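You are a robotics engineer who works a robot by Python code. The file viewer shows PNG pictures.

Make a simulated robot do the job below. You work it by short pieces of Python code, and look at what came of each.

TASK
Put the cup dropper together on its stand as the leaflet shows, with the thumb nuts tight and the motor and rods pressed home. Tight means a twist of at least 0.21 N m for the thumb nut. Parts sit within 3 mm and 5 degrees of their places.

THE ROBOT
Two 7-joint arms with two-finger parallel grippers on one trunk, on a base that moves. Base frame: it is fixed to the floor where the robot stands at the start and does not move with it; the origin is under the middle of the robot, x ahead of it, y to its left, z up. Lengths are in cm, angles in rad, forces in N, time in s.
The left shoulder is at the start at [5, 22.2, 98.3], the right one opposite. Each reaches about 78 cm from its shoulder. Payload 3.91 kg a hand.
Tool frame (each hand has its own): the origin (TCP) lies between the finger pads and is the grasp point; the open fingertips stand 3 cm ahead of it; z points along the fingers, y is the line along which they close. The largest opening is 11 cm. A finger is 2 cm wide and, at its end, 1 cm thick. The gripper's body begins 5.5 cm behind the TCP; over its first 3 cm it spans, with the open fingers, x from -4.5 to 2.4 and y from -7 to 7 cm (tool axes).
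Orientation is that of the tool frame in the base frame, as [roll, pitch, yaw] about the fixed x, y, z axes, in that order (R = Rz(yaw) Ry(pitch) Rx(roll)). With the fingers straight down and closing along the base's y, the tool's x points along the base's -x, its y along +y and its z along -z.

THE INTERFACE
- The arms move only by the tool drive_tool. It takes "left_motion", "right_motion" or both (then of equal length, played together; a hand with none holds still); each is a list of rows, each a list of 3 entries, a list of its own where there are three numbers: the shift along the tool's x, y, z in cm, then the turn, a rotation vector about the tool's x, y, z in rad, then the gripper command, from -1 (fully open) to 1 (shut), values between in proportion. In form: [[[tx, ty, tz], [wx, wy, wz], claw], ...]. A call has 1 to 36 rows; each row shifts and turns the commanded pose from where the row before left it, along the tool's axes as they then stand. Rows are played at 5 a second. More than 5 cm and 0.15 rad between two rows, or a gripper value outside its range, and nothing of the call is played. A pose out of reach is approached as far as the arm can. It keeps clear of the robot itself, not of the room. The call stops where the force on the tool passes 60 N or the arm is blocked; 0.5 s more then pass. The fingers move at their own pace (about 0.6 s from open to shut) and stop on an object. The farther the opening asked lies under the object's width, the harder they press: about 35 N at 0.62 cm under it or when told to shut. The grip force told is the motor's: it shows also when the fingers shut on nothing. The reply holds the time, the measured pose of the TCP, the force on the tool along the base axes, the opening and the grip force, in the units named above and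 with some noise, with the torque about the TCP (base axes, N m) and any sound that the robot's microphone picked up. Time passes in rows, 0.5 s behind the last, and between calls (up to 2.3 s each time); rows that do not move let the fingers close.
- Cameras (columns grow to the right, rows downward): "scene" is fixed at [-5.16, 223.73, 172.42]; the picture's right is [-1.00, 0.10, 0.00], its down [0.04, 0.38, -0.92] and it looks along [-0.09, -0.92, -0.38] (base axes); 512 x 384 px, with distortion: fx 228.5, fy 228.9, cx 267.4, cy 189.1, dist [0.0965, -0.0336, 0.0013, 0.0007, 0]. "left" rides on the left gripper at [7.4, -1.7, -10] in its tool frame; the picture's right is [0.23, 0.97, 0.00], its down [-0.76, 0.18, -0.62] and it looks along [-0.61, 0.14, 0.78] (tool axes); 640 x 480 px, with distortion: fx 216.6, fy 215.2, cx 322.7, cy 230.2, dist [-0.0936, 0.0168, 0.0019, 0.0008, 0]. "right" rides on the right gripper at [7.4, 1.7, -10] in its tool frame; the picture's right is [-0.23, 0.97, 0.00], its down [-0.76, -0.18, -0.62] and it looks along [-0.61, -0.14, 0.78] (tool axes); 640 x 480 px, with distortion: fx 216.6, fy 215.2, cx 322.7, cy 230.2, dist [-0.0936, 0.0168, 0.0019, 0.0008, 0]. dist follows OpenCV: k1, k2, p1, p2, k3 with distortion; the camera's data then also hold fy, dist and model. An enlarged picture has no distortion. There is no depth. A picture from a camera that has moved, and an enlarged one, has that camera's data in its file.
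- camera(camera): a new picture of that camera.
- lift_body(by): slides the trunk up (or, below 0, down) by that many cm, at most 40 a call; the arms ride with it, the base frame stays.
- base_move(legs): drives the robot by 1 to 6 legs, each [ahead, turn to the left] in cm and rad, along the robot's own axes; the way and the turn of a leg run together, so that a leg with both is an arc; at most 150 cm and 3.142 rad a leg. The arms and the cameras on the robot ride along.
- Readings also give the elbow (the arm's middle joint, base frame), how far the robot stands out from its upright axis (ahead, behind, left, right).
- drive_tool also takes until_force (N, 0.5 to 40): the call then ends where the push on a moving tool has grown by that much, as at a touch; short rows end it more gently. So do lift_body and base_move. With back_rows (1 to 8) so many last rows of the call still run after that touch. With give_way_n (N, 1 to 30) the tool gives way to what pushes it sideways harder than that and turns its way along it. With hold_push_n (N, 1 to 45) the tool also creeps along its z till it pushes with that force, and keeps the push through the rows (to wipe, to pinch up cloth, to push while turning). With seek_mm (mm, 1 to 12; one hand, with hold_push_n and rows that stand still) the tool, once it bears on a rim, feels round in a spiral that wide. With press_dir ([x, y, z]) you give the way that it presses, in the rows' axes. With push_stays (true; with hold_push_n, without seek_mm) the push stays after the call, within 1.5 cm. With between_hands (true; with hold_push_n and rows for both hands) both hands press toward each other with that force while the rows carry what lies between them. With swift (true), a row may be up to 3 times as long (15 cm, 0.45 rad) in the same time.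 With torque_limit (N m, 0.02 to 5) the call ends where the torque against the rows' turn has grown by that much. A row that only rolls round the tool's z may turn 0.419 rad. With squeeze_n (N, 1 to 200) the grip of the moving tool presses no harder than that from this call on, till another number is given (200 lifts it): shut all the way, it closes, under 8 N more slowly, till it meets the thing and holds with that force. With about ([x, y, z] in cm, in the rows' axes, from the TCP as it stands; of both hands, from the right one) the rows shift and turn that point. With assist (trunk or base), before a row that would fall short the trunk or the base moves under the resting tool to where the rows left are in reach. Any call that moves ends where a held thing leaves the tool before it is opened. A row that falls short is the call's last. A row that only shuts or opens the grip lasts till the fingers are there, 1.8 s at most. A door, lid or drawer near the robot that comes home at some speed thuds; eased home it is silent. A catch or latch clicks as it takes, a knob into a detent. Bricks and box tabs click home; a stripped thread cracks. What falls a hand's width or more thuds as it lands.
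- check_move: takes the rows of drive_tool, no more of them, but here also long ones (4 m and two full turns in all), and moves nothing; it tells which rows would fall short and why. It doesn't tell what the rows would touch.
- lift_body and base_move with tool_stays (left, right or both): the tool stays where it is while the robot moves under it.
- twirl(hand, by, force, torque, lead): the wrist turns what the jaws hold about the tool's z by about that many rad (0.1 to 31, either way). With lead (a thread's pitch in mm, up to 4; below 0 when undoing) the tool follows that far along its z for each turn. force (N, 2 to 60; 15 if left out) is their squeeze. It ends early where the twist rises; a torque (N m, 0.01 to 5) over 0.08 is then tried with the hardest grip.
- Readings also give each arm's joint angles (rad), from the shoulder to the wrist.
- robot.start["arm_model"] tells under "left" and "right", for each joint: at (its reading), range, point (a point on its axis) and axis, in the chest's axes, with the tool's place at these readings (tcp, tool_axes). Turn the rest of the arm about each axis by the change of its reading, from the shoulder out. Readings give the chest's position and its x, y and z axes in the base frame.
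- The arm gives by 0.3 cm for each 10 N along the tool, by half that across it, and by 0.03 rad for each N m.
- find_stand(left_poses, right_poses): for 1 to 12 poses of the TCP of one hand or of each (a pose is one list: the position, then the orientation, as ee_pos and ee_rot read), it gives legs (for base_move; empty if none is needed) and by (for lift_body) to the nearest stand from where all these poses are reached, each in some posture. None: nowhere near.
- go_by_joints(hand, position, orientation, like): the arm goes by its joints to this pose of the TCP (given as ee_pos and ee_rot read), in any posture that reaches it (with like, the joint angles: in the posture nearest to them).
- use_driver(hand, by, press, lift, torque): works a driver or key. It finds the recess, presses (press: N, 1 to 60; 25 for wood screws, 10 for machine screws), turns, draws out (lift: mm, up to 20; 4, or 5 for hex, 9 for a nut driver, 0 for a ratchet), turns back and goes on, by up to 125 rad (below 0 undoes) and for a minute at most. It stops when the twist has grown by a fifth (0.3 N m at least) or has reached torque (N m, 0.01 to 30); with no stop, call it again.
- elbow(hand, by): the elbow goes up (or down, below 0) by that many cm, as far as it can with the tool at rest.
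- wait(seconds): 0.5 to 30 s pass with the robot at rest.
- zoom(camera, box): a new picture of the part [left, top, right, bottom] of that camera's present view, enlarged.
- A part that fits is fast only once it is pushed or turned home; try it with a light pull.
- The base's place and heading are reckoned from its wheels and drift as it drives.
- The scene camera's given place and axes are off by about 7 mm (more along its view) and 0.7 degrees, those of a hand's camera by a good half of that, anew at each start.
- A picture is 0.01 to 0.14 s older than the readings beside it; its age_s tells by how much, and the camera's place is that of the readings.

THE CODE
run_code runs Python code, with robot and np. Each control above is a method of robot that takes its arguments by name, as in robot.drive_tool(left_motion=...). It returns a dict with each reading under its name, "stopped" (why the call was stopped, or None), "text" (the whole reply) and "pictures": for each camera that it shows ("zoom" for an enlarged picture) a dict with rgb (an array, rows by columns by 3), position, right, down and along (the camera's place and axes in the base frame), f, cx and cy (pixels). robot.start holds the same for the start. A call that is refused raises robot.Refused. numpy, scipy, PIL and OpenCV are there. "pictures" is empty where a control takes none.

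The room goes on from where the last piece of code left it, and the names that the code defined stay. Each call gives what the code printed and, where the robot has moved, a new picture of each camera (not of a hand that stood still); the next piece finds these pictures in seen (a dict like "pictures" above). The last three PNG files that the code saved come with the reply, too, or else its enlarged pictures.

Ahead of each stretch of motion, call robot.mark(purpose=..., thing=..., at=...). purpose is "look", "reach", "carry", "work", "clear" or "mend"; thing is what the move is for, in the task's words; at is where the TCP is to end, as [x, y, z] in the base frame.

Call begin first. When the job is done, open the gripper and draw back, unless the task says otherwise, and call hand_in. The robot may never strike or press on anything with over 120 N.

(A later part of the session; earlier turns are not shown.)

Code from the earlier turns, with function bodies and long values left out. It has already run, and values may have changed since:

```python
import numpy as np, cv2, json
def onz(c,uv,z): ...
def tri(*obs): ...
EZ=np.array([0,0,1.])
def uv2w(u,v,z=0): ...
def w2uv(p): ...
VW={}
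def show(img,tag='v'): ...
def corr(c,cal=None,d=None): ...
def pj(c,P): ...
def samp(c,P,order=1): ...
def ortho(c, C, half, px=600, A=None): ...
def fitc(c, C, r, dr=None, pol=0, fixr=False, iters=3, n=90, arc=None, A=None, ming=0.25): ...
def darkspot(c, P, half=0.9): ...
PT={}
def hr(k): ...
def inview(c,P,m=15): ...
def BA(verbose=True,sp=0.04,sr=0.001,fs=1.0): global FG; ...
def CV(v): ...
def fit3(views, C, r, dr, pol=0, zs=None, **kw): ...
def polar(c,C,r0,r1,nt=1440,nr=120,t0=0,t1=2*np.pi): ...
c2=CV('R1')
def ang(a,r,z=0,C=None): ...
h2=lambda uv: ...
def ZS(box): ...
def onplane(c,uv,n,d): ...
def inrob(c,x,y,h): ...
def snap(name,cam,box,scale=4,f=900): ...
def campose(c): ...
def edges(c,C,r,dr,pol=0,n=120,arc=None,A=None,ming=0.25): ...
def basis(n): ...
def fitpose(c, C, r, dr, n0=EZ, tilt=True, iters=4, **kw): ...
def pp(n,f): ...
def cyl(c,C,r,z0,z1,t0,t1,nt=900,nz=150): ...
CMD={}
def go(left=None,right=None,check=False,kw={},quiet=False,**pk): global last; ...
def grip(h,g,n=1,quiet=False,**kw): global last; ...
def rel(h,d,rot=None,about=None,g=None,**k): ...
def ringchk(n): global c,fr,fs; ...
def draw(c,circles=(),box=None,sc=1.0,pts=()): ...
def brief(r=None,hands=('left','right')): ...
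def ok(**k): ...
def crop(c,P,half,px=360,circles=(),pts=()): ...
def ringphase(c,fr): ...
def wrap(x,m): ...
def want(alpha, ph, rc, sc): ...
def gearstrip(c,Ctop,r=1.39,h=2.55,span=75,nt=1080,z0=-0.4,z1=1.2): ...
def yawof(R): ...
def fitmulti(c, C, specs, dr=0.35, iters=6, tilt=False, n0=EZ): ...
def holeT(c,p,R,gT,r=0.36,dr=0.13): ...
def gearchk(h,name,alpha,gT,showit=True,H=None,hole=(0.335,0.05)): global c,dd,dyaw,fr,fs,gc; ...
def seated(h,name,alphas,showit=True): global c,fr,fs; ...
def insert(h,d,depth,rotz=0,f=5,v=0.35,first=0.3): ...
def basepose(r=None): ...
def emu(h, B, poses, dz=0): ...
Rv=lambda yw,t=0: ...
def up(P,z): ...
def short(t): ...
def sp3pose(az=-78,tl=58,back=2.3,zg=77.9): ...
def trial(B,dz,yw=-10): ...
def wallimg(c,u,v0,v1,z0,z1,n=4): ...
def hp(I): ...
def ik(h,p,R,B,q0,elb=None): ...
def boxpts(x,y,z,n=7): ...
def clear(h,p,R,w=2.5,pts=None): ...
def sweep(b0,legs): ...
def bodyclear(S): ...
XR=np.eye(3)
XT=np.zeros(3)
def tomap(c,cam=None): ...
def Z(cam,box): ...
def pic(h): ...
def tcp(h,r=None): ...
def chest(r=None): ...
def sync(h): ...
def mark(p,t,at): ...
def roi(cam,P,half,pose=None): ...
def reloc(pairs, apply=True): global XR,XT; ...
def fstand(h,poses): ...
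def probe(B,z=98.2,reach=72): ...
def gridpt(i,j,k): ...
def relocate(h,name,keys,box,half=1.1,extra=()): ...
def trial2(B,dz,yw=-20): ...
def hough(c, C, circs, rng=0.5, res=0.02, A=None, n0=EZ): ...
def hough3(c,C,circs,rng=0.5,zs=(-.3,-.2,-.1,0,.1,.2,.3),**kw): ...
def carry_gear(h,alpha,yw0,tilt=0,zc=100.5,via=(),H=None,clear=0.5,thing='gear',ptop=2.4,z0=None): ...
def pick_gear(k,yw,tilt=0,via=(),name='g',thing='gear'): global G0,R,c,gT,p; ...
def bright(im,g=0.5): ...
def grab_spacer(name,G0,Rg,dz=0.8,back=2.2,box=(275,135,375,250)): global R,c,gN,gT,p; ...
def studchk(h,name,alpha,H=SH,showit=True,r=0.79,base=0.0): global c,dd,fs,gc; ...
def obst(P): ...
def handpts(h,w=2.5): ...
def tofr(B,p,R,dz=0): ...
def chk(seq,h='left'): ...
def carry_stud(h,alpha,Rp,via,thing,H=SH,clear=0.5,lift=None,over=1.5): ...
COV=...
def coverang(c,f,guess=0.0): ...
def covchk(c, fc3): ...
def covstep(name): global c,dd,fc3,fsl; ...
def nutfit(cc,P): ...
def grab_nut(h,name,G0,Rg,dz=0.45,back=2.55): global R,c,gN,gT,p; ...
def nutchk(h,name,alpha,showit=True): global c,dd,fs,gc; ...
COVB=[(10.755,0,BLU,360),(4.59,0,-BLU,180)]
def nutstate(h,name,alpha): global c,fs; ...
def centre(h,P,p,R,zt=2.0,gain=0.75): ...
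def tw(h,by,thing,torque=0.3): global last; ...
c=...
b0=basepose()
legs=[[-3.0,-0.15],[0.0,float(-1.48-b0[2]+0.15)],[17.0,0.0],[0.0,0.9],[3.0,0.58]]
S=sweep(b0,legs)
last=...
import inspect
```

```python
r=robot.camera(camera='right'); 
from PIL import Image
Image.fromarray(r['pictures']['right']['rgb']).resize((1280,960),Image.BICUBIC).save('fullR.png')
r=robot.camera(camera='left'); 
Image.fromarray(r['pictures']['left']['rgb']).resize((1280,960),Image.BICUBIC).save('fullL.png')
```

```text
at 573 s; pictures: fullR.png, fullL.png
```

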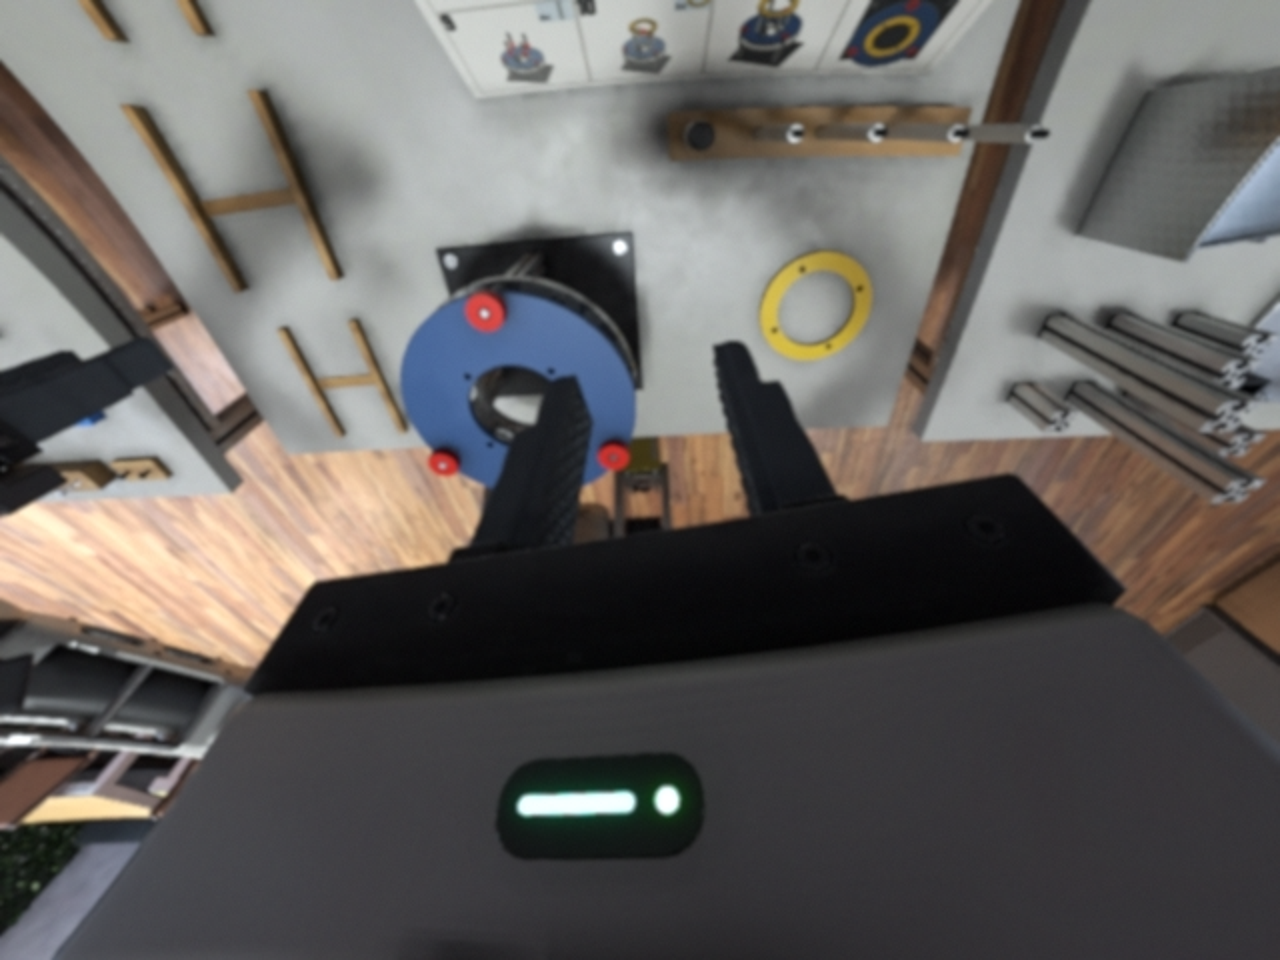

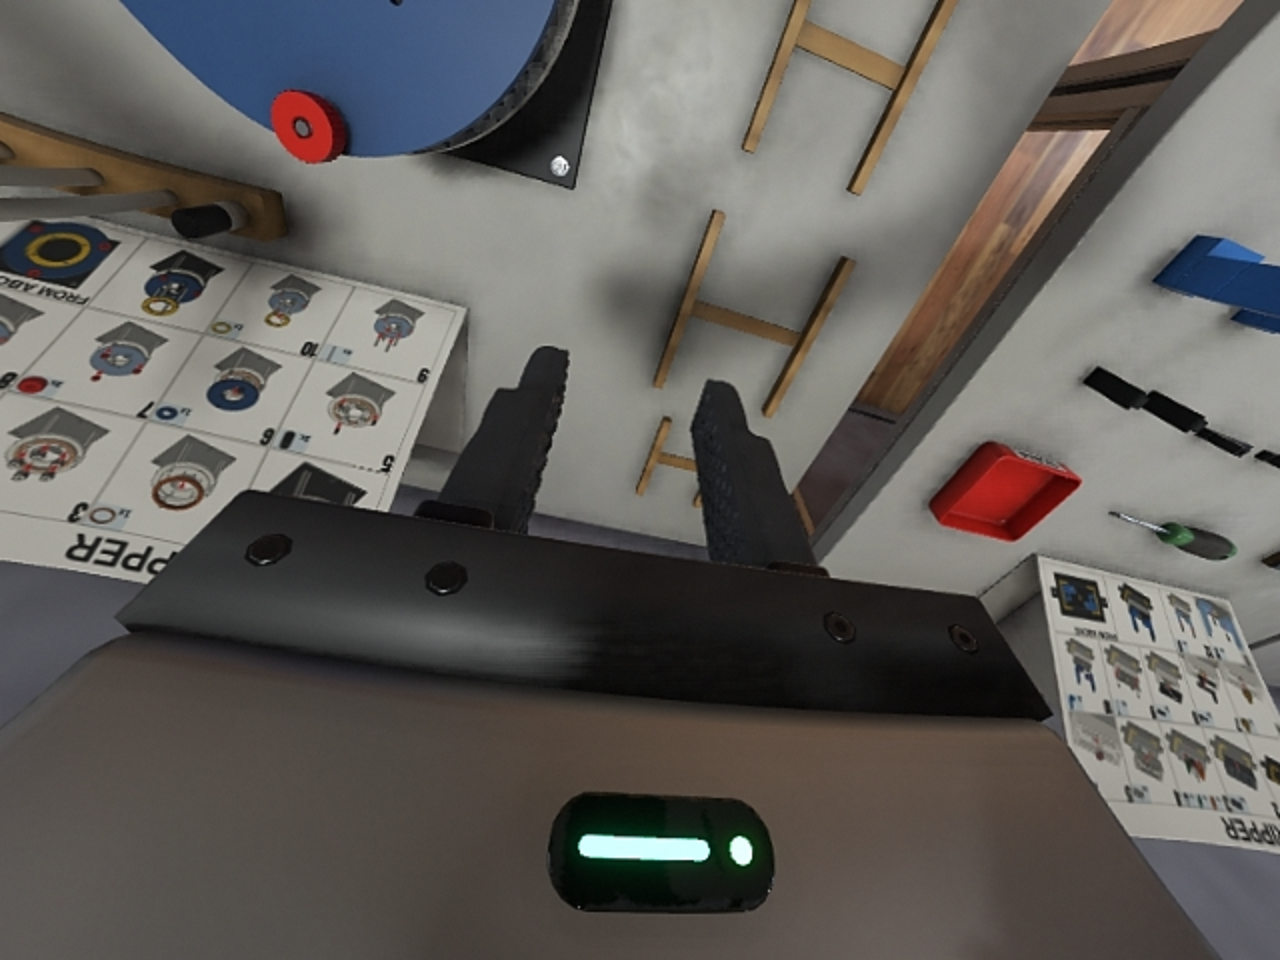

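```python
import os
box=[190,20,540,260]
c=snap('R70','right',box)
prs=[]
for k in ['y1','y2','y3','y4']:
    f=fitc(c,darkspot(c,PT[k],1.1),hr(k),0.2,pol=1)
    print(k,w2uv(PT[k]).round(2),None if not f else (w2uv(f['C']).round(2),round(f['r'],3),f['inl']))
    if f: prs.append((f['C'],PT[k]))
print(COV,COVB)
show(c['rgb'])
z=robot.zoom(camera='left',box=[0,100,240,260])['pictures']['zoom']['rgb']
show(np.ascontiguousarray(np.rot90(z,2)))
```

```text
y1 [ 66.88 -14.07  76.68] (array([ 66.98, -14.17,  76.68]), np.float64(0.354), np.float64(1.0))
y2 [69.21 -6.95 76.67] (array([69.28, -7.05, 76.67]), np.float64(0.363), np.float64(1.0))
y3 [76.31 -9.29 76.67] (array([76.41, -9.35, 76.67]), np.float64(0.37), np.float64(1.0))
y4 [ 73.99 -16.4   76.68] (array([ 74.11, -16.48,  76.68]), np.float64(0.358), np.float64(1.0))
[(4.59, 0, 0, 120), (10.755, 0, 0, 240)] [(10.755, 0, array([ 1. ,  0.3, -0.8]), 360), (4.59, 0, array([-1. , -0.3,  0.8]), 180)]
at 573 s; pictures: v103.png, v104.png
```

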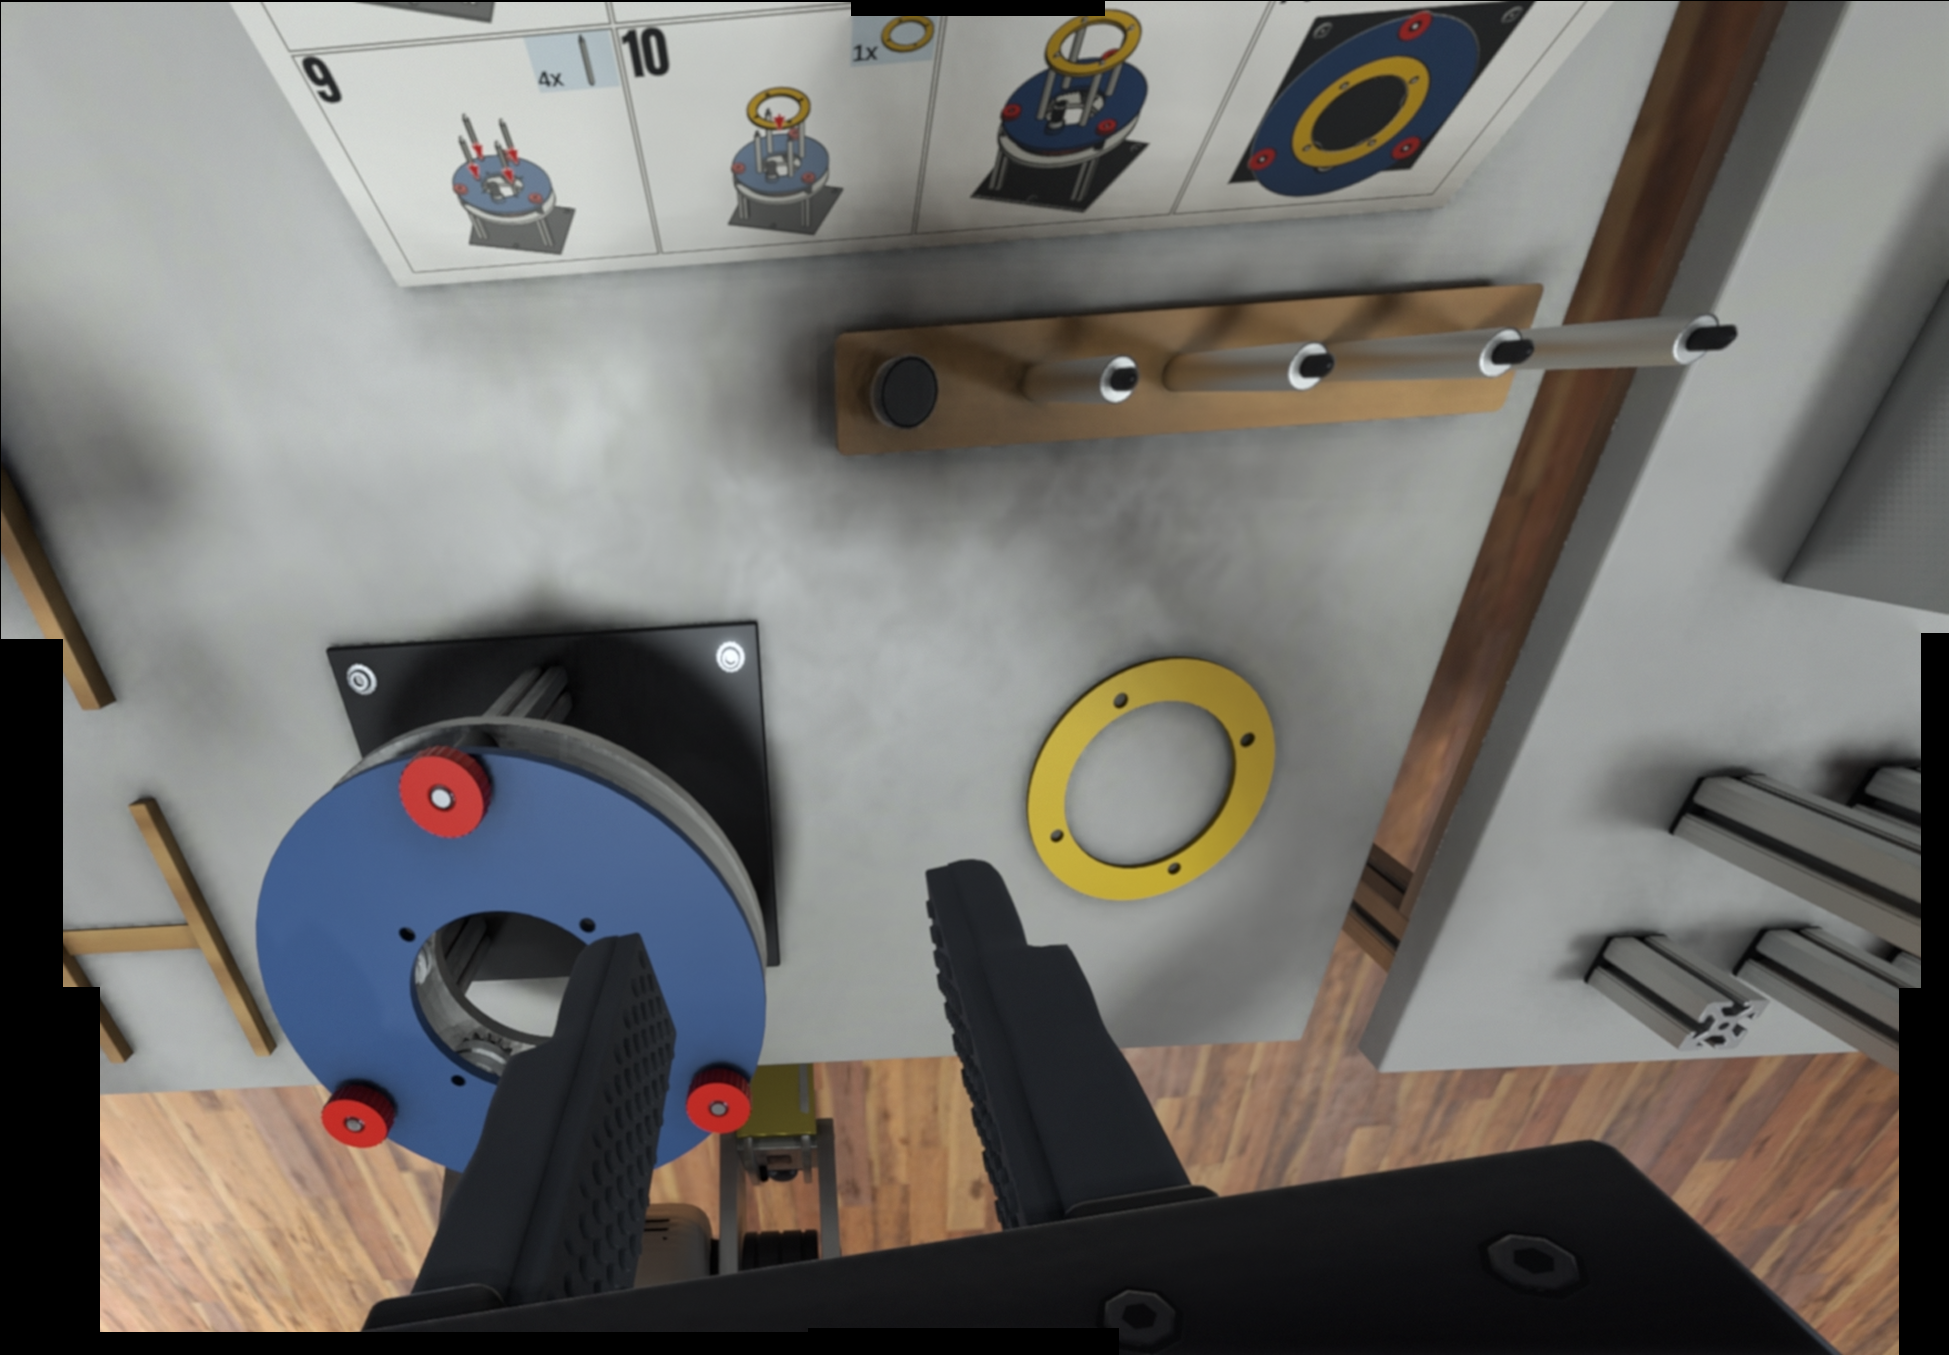

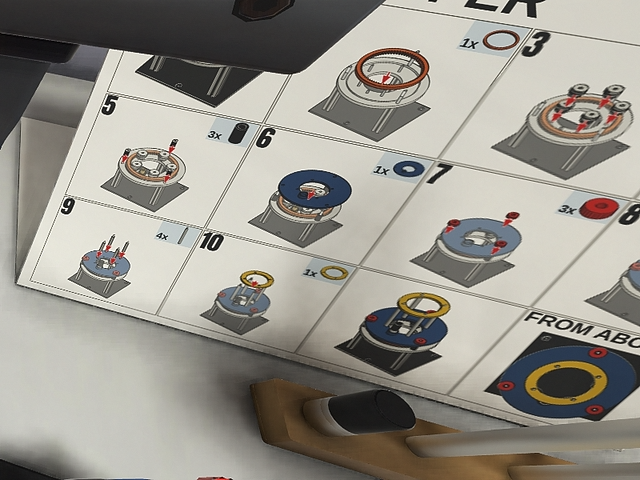

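```python
f=fitmulti(c,uv2w(69.37,20.13,93.07),COV,0.5)
print(f)
reloc(prs)
print(basepose())
a=snap('lf70','right',[225,0,480,55],6,1400)
show(a['rgb'])
b=snap('rk70L','left',[0,40,160,135],6,1300)
show(np.ascontiguousarray(np.rot90(b['rgb'],2)))
```

```text
{'C': array([72.248,  2.573, 93.298]), 'n': array([0., 0., 1.]), 'inl': [63, 162], 'tot': 262, 'med': np.float64(0.008981896500888098)}
turn -0.0037 shift [-0.1   0.08  0.  ] res [0.01 0.   0.01 0.  ]
[ 37.093  22.643   0.001 111.67 ]
at 573 s; pictures: v106.png
```

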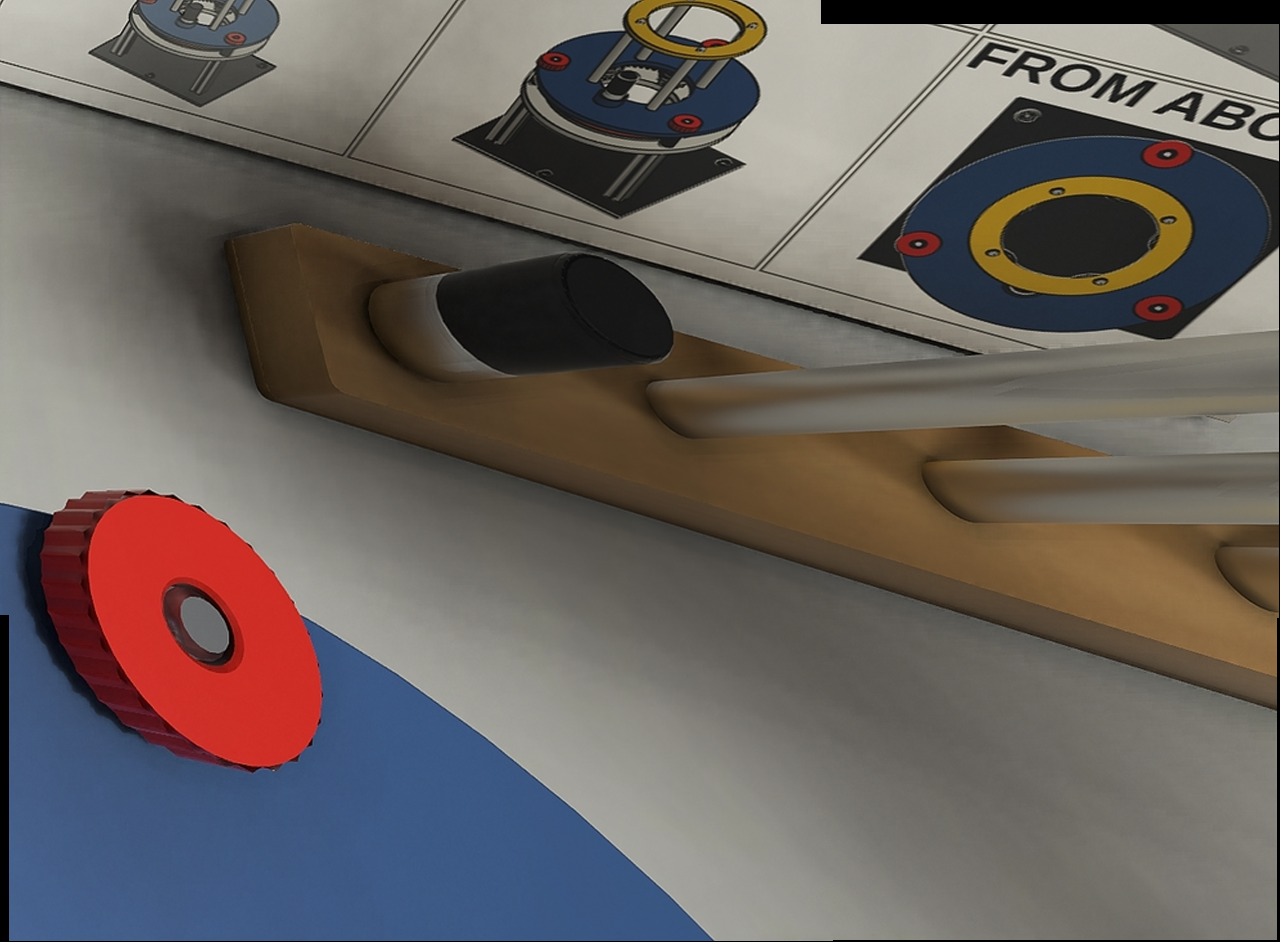

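```python
print(a['rgb'].shape)
im=a['rgb']; show(cv2.resize(im,None,fx=1500/im.shape[1],fy=1500/im.shape[1],interpolation=cv2.INTER_AREA))
z=robot.zoom(camera='left',box=[0,135,70,200])['pictures']['zoom']['rgb']
show(np.ascontiguousarray(np.rot90(z,2)))
print([k for k in VW])
```

```text
(700, 2154, 3)
['L1', 'R1', 'L2', 'R2', 'L3', 'L4', 'L5', 'L6', 'L7', 'L8', 'L9', 'L10', 'L11', 'L12', 'L13', 'L14', 'R3', 'L15', 'R4', 'R5', 'R6', 'L15w', 'L15x', 'L15y', 'L16', 'L17', 'L18a', 'L18b', 'L19', 'L20', 'L21', 'L22a', 'L22b', 'L22p', 'L23', 'L24', 'L25', 'L26a', 'L26b', 'L26p', 'L27', 'L28', 'L29', 'L29p', 'L30', 'L31', 'L32', 'L33', 'L34', 'L35', 'L35p', 'L36', 'L37', 'L38', 'L39', 'L39p', 'L40', 'L41', 'L42', 'L43', 'L44', 'L45', 'L46', 'L47', 'L48', 'R7', 'L49', 'L50', 'L50z', 'L51', 'L52', 'R8', 'L53', 'L54', 'R9', 'L55', 'L56', 'R10', 'R11', 'R12', 'R13', 'R14', 'R15', 'L57', 'L58', 'L59', 'L60', 'L61', 'L62', 'L63', 'L64', 'L65', 'L66', 'L67', 'L68', 'L69', 'L70', 'L71', 'L72', 'R70', 'lf70', 'rk70L']
at 573 s; pictures: v107.png, v108.png
```

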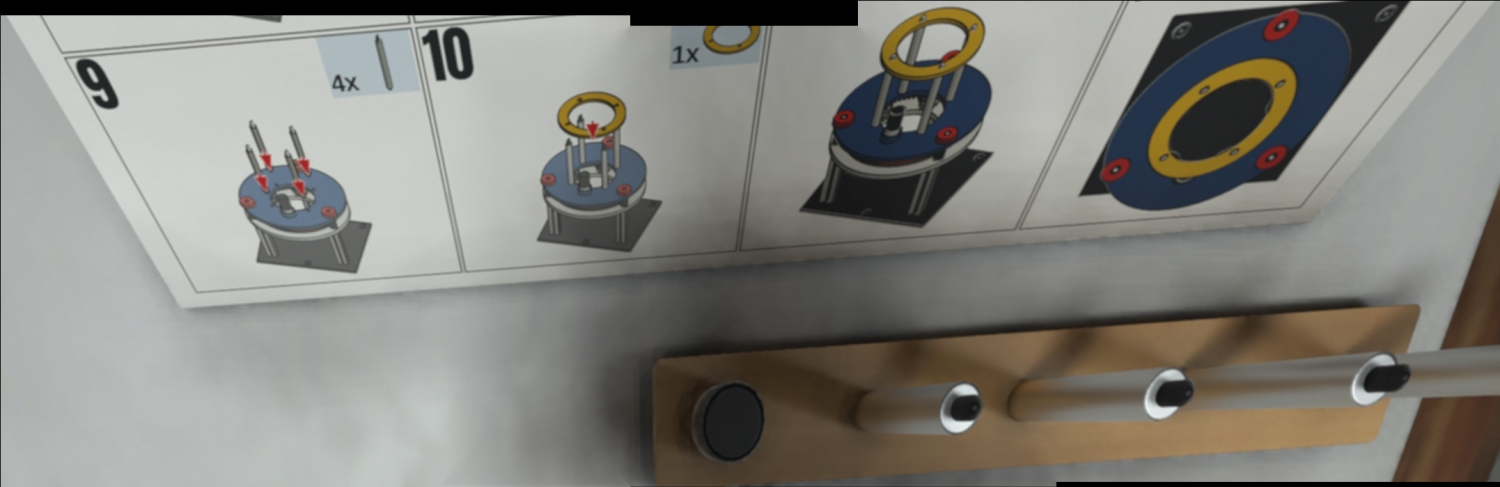

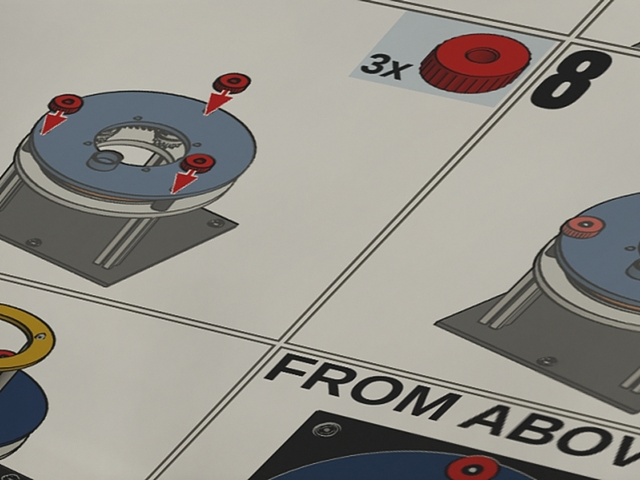

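```python
cR=snap('rk70R','right',[325,45,535,90],6,1300)
cL=corr(VW['rk70L'])
print(cR['rgb'].shape, w2uv(cR['position']), w2uv(cL['position']))
M0=uv2w(89.35,3.0,84.1)
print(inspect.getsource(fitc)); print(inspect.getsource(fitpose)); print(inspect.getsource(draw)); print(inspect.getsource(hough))
t1=crop(cR,M0,2.5,500,circles=[(M0,1.2)])
t2=crop(cL,M0-[0,0,2],4,500,circles=[(M0,1.2),(M0-[0,0,5.8],1.2)])
show(np.hstack([bright(t1),bright(t2)]))
```

```text
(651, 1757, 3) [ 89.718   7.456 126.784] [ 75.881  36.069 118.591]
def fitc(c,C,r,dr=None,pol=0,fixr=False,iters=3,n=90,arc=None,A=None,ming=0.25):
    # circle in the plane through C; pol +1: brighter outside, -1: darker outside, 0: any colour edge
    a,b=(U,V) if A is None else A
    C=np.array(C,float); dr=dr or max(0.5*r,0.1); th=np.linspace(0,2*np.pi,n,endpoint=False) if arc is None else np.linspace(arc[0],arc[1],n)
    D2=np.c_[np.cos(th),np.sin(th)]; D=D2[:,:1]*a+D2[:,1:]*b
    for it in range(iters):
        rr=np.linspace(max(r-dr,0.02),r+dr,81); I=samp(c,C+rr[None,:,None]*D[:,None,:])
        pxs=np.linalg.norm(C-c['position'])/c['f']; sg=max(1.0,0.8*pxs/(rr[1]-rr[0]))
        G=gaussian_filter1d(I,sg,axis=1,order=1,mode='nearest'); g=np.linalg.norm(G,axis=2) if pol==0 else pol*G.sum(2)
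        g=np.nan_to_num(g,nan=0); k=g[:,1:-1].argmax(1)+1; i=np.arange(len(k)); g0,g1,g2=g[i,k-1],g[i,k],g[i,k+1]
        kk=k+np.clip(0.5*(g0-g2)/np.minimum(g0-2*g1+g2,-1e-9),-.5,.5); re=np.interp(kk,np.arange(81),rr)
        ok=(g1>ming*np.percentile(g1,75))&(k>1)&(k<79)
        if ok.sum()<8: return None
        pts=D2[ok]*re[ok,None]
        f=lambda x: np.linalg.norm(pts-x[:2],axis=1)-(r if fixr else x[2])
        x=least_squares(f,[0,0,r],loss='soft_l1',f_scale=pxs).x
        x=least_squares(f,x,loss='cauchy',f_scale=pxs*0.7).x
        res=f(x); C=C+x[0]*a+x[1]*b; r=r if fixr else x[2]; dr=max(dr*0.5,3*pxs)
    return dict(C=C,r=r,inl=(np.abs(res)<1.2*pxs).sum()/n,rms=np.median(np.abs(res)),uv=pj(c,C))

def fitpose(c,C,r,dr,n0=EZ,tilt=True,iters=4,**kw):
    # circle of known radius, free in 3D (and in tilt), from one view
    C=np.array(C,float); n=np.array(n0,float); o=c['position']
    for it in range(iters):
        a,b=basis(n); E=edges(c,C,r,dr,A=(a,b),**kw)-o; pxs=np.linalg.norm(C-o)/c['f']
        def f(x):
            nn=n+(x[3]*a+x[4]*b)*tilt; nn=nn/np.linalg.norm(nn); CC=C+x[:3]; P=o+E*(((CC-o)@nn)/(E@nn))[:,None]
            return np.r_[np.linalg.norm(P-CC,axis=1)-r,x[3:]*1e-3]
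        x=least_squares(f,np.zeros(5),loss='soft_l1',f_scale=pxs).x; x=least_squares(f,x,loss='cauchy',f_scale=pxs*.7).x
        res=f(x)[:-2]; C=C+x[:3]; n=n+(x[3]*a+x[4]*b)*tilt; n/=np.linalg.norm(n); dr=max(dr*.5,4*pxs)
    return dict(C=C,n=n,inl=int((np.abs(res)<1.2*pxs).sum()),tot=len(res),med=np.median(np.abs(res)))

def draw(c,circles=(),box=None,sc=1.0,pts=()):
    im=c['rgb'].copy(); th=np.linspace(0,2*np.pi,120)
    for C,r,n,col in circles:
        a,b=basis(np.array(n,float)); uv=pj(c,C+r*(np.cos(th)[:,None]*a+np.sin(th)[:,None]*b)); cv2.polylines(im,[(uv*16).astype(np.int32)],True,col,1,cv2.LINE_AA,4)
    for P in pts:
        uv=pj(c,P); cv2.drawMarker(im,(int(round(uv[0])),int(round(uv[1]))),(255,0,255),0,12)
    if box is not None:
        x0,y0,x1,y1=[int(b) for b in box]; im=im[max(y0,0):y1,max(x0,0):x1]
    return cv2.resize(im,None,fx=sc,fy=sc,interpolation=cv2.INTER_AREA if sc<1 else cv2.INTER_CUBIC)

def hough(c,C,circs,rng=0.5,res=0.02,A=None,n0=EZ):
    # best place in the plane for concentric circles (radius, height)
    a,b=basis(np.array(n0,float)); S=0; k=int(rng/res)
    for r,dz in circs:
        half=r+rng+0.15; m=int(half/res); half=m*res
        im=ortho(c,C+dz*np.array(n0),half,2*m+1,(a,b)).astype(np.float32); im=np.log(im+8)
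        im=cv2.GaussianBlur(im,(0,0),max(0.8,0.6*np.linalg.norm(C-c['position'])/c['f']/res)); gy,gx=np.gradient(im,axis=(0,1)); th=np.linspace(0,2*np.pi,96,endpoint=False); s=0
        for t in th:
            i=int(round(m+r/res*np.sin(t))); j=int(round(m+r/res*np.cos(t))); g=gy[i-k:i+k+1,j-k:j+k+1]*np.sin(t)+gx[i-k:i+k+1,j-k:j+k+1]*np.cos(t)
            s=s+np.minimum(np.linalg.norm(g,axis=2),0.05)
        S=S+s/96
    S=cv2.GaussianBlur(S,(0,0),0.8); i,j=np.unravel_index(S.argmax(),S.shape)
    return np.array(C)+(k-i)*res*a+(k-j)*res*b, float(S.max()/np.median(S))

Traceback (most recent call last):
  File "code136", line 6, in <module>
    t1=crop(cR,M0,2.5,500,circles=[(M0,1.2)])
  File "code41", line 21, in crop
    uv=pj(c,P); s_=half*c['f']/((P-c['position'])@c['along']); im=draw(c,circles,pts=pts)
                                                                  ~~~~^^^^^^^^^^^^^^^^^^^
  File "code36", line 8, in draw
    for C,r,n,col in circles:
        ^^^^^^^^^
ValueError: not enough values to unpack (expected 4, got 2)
at 573 s; pictures: 2057_zoom.png, 2058_zoom.png, 2059_zoom.png
```

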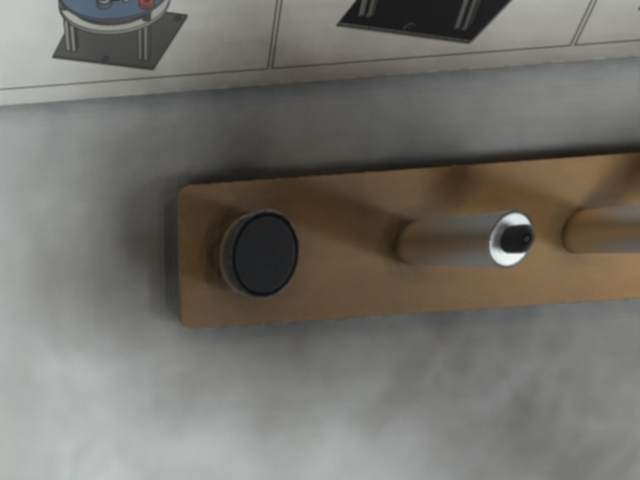

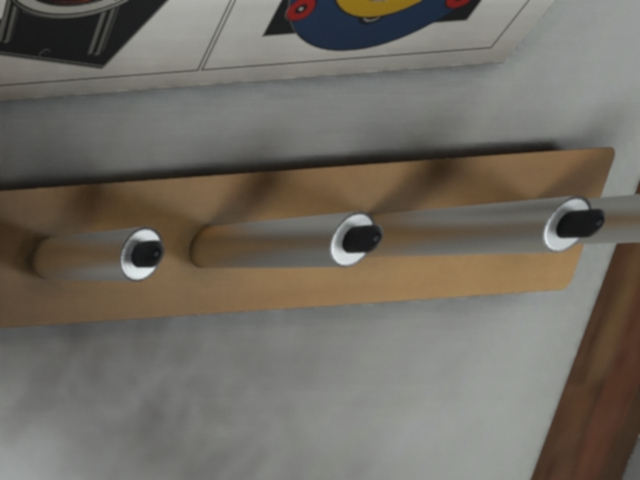

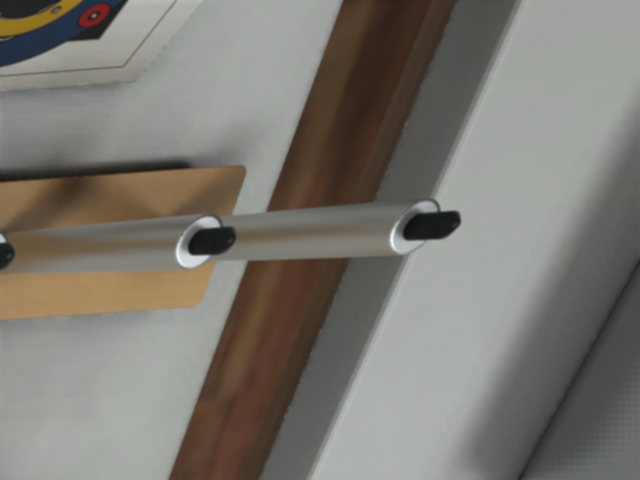

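```python
G_=(0,255,0)
def cc(C,r,col=G_): return (np.array(C,float),r,EZ,col)
for z in (84.0,84.1,84.2):
  for nm,cam in (('R',cR),('L',cL)):
    f=fitc(cam,uv2w(89.35,3.0,z),1.05,0.3); print(z,nm,w2uv(f['C']).round(3),round(f['r'],3),round(f['inl'],2))
t1=crop(cR,M0,2.5,600,circles=[cc(M0,1.2)])
t2=crop(cL,M0-[0,0,3],4,600,circles=[cc(M0,1.2),cc(M0-[0,0,5.8],1.2),cc(M0-[0,0,3.8],1.2)])
show(np.hstack([bright(t1),bright(t2)]))
for n in ['L35p','L29p','L39p','L26p','L22p']:
    cv=corr(VW[n]); print(n,w2uv(cv['position']).round(1),cv['rgb'].shape,[inview(cv,uv2w(89.35,v,90.4)) for v in (3,-2.75,-8.5,-14.3,-20)])
```

```text
84.0 R [89.482  2.913 84.   ] 1.043 1.0
84.0 L [89.586  2.772 84.   ] 1.033 0.58
84.1 R [89.482  2.923 84.1  ] 1.041 1.0
84.1 L [89.546  2.868 84.1  ] 1.03 0.58
84.2 R [89.483  2.934 84.2  ] 1.038 1.0
84.2 L [89.506  2.967 84.2  ] 1.029 0.61
L35p [82.   9.4 92.4] (1281, 1469, 3) [np.False_, np.False_, np.False_, False, False]
L29p [105.7  43.9  90.7] (999, 1378, 3) [False, False, False, False, False]
L39p [104.2  30.1  87.6] (1126, 2436, 3) [False, False, False, False, False]
L26p [102.8  37.   89. ] (1152, 1730, 3) [False, False, False, False, False]
L22p [96.5 33.9 89.8] (1309, 970, 3) [False, False, False, False, False]
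at 573 s; pictures: v109.png
```

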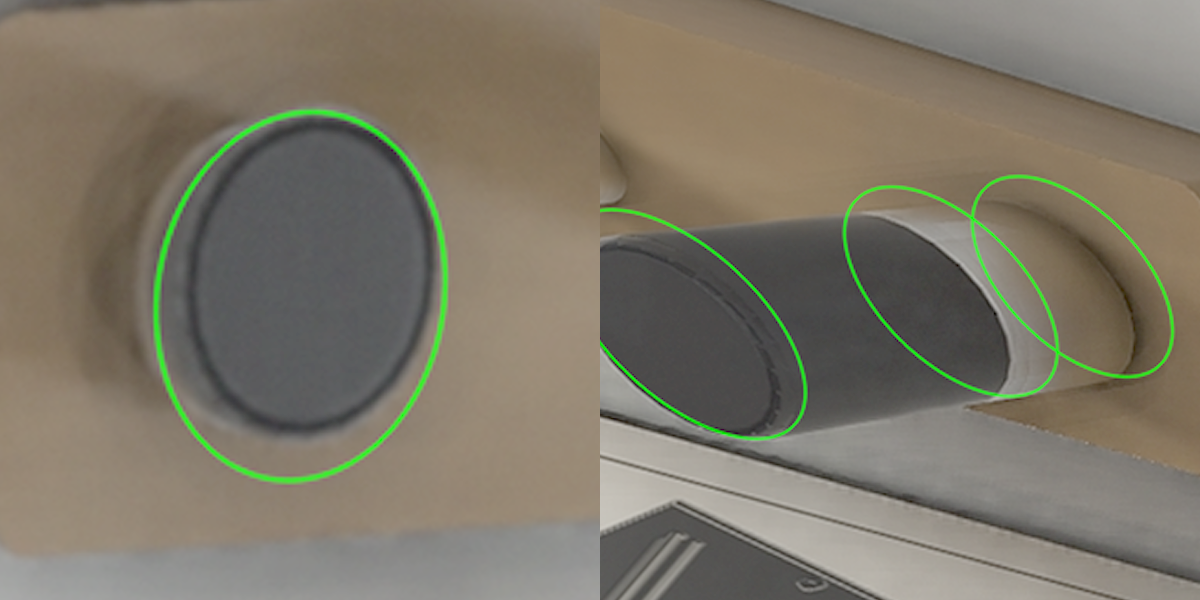

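```python
MT=uv2w(89.49,2.93,84.17)
# side view (vertical plane through the axis, facing the camera)
def side(c,C,h0,h1,half=2,res=0.01):
    d=C-c['position']; d[2]=0; d/=np.linalg.norm(d); s=np.cross(d,EZ)
    zz=np.arange(h1,h0,-res); xx=np.arange(-half,half,res)
    P=np.r_[C[:2],0]+zz[:,None,None]*EZ+xx[None,:,None]*s
    im=np.nan_to_num(samp(c,P)).astype(np.uint8); im=np.ascontiguousarray(bright(im))
    for z in np.arange(np.ceil(h0),h1):
        y=int((h1-z)/res); cv2.line(im,(0,y),(15,y),(255,0,0),1); cv2.putText(im,'%d'%z,(16,y+4),0,0.4,(255,0,0),1)
    for x in np.arange(-half,half,0.2):
        X=int((x+half)/res); cv2.line(im,(X,0),(X,10 if abs(x-round(x))>0.01 else 25),(255,0,0),1)
    return im
show(np.hstack([side(cL,MT,76.5,86),side(CV('L1'),MT,76.5,86),side(CV('R1'),MT,76.5,86),side(corr(VW['L35p']),MT,76.5,86)]))
RODS=[]
for v in (-2.8,-8.6,-14.3,-20.0):
    for z in (90.3,):
        f=fitc(cR,uv2w(89.45,v,z),0.7,0.3,pol=-1); print(v,z,w2uv(f['C']).round(3),round(f['r'],3),round(f['inl'],2))
cLr=snap('rk70L2','left',[0,60,70,125],6,1300)
show(cLr['rgb'])
```

```text
-2.8 90.3 [89.498 -2.966 90.3  ] 0.546 0.82
-8.6 90.3 [89.514 -8.802 90.3  ] 0.549 0.8
-14.3 90.3 [ 89.532 -14.636  90.3  ] 0.549 0.8
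-20.0 90.3 [ 89.547 -20.462  90.3  ] 0.552 0.71
at 573 s; pictures: v110.png, v111.png
```

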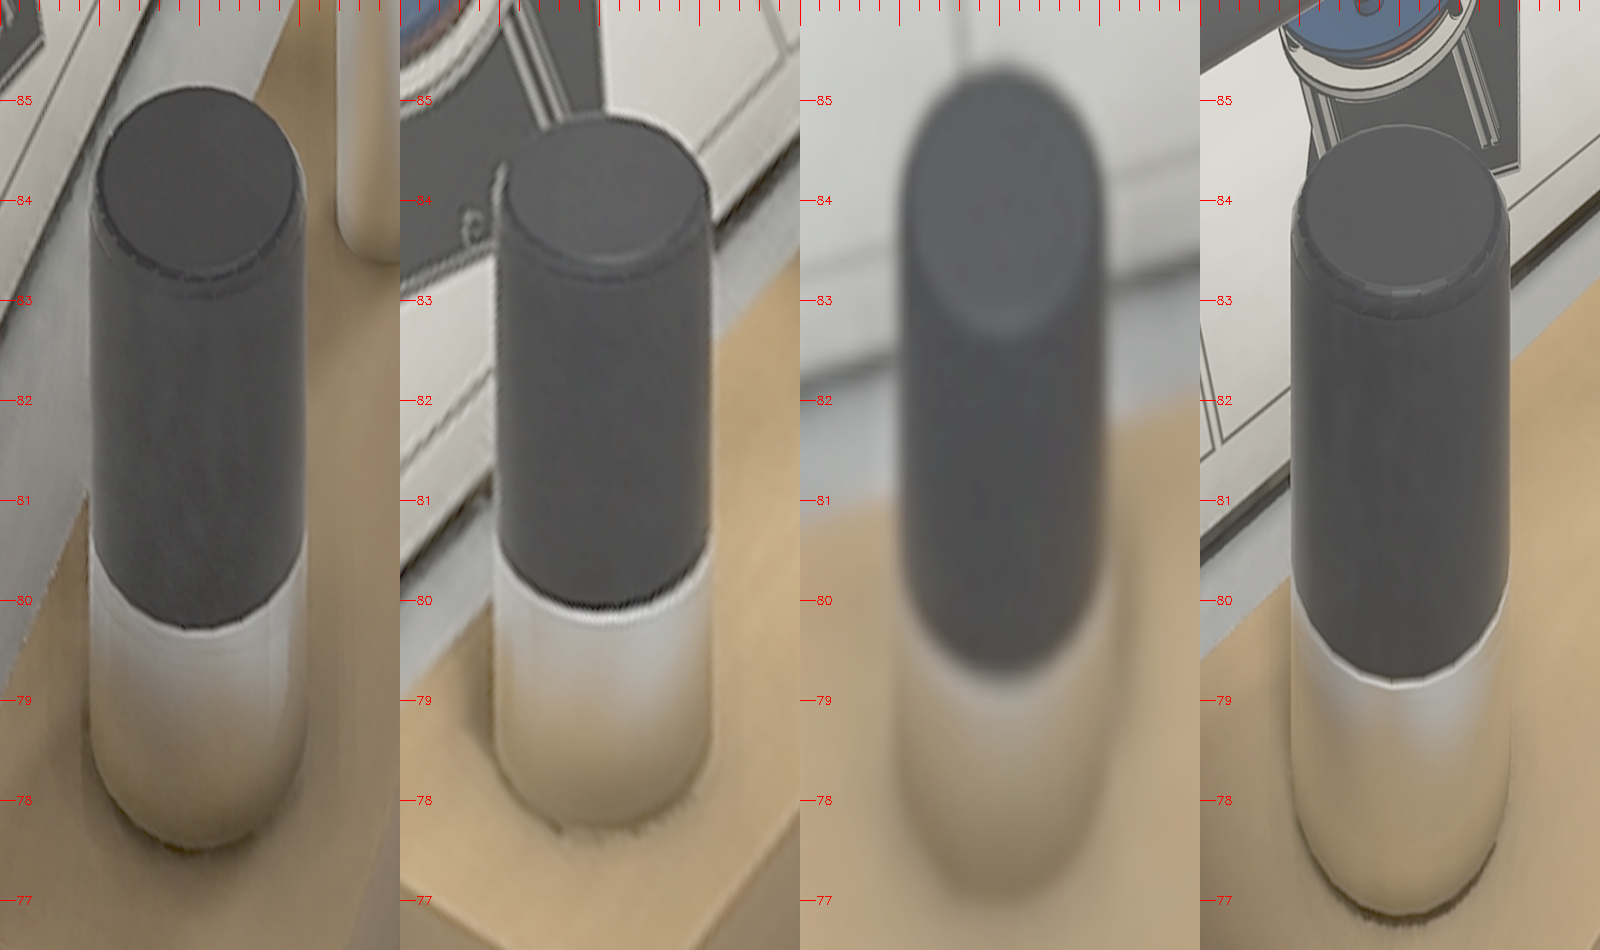

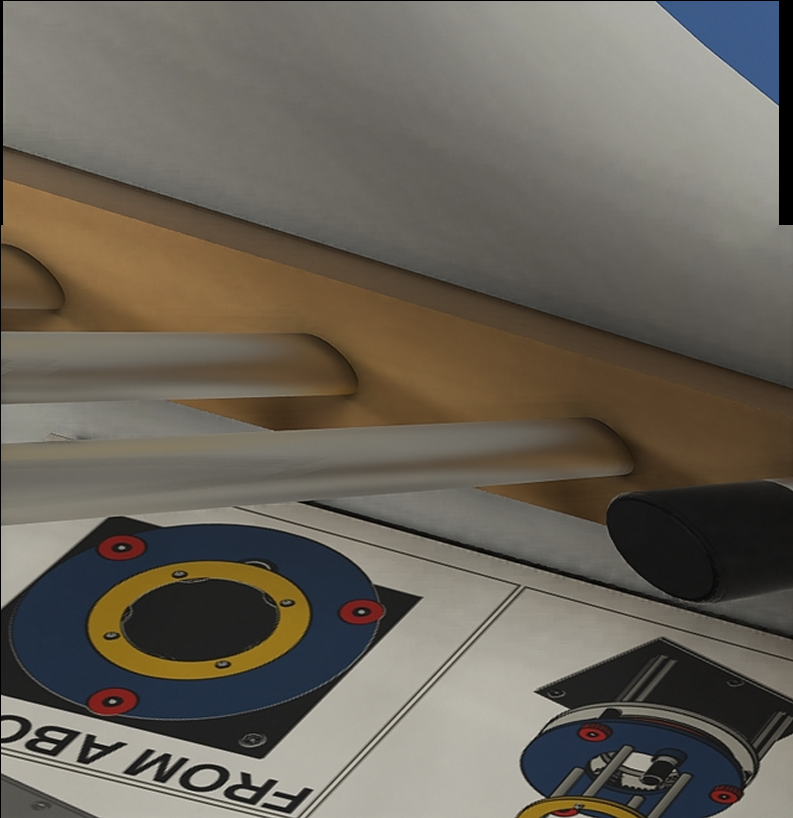

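```python
R1p=uv2w(89.5,-2.93,90.4)
ims=[]
for n in VW:
    try:
        cv=corr(VW[n])
        if inview(cv,R1p) and inview(cv,R1p+[0,0,2]): print(n,w2uv(cv['position']).round(1),cv['f'],VW[n].get('ep'))
    except Exception as e: pass
show(np.hstack([side(CV('L1'),R1p,77,94,1.5,0.015),side(CV('R1'),R1p,77,94,1.5,0.015),side(CV('R2'),R1p,77,94,1.5,0.015),side(cL,R1p,77,94,1.5,0.015),side(corr(VW['L35p']),R1p,77,94,1.5,0.015),side(cR,R1p,77,94,1.5,0.015)]))
```

```text
R1 [ 60.5   9.3 124.3] 900.0 0
L2 [ 69.4  40.1 121. ] 1250.0 0
R2 [ 62.9  -7.6 120.8] 900.0 0
L8 [ 62.   26.3 108.2] 900.0 0
L14 [ 57.8  24.7 109.4] 1000.0 0
L17 [ 83.9  27.3 113.3] 900.0 2
L28 [ 63.1  24.7 102.4] 1000.0 2
L41 [ 59.2  22.3 103.7] 1000.0 2
L42 [ 59.6  22.1 103.7] 1000.0 2
L44 [101.3  39.5 102.2] 900.0 3
R70 [ 89.7   7.4 126.8] 900.0 5
lf70 [ 89.7   7.5 126.8] 1400.0 5
rk70R [ 89.7   7.5 126.8] 1300.0 5
at 573 s; pictures: v112.png
```

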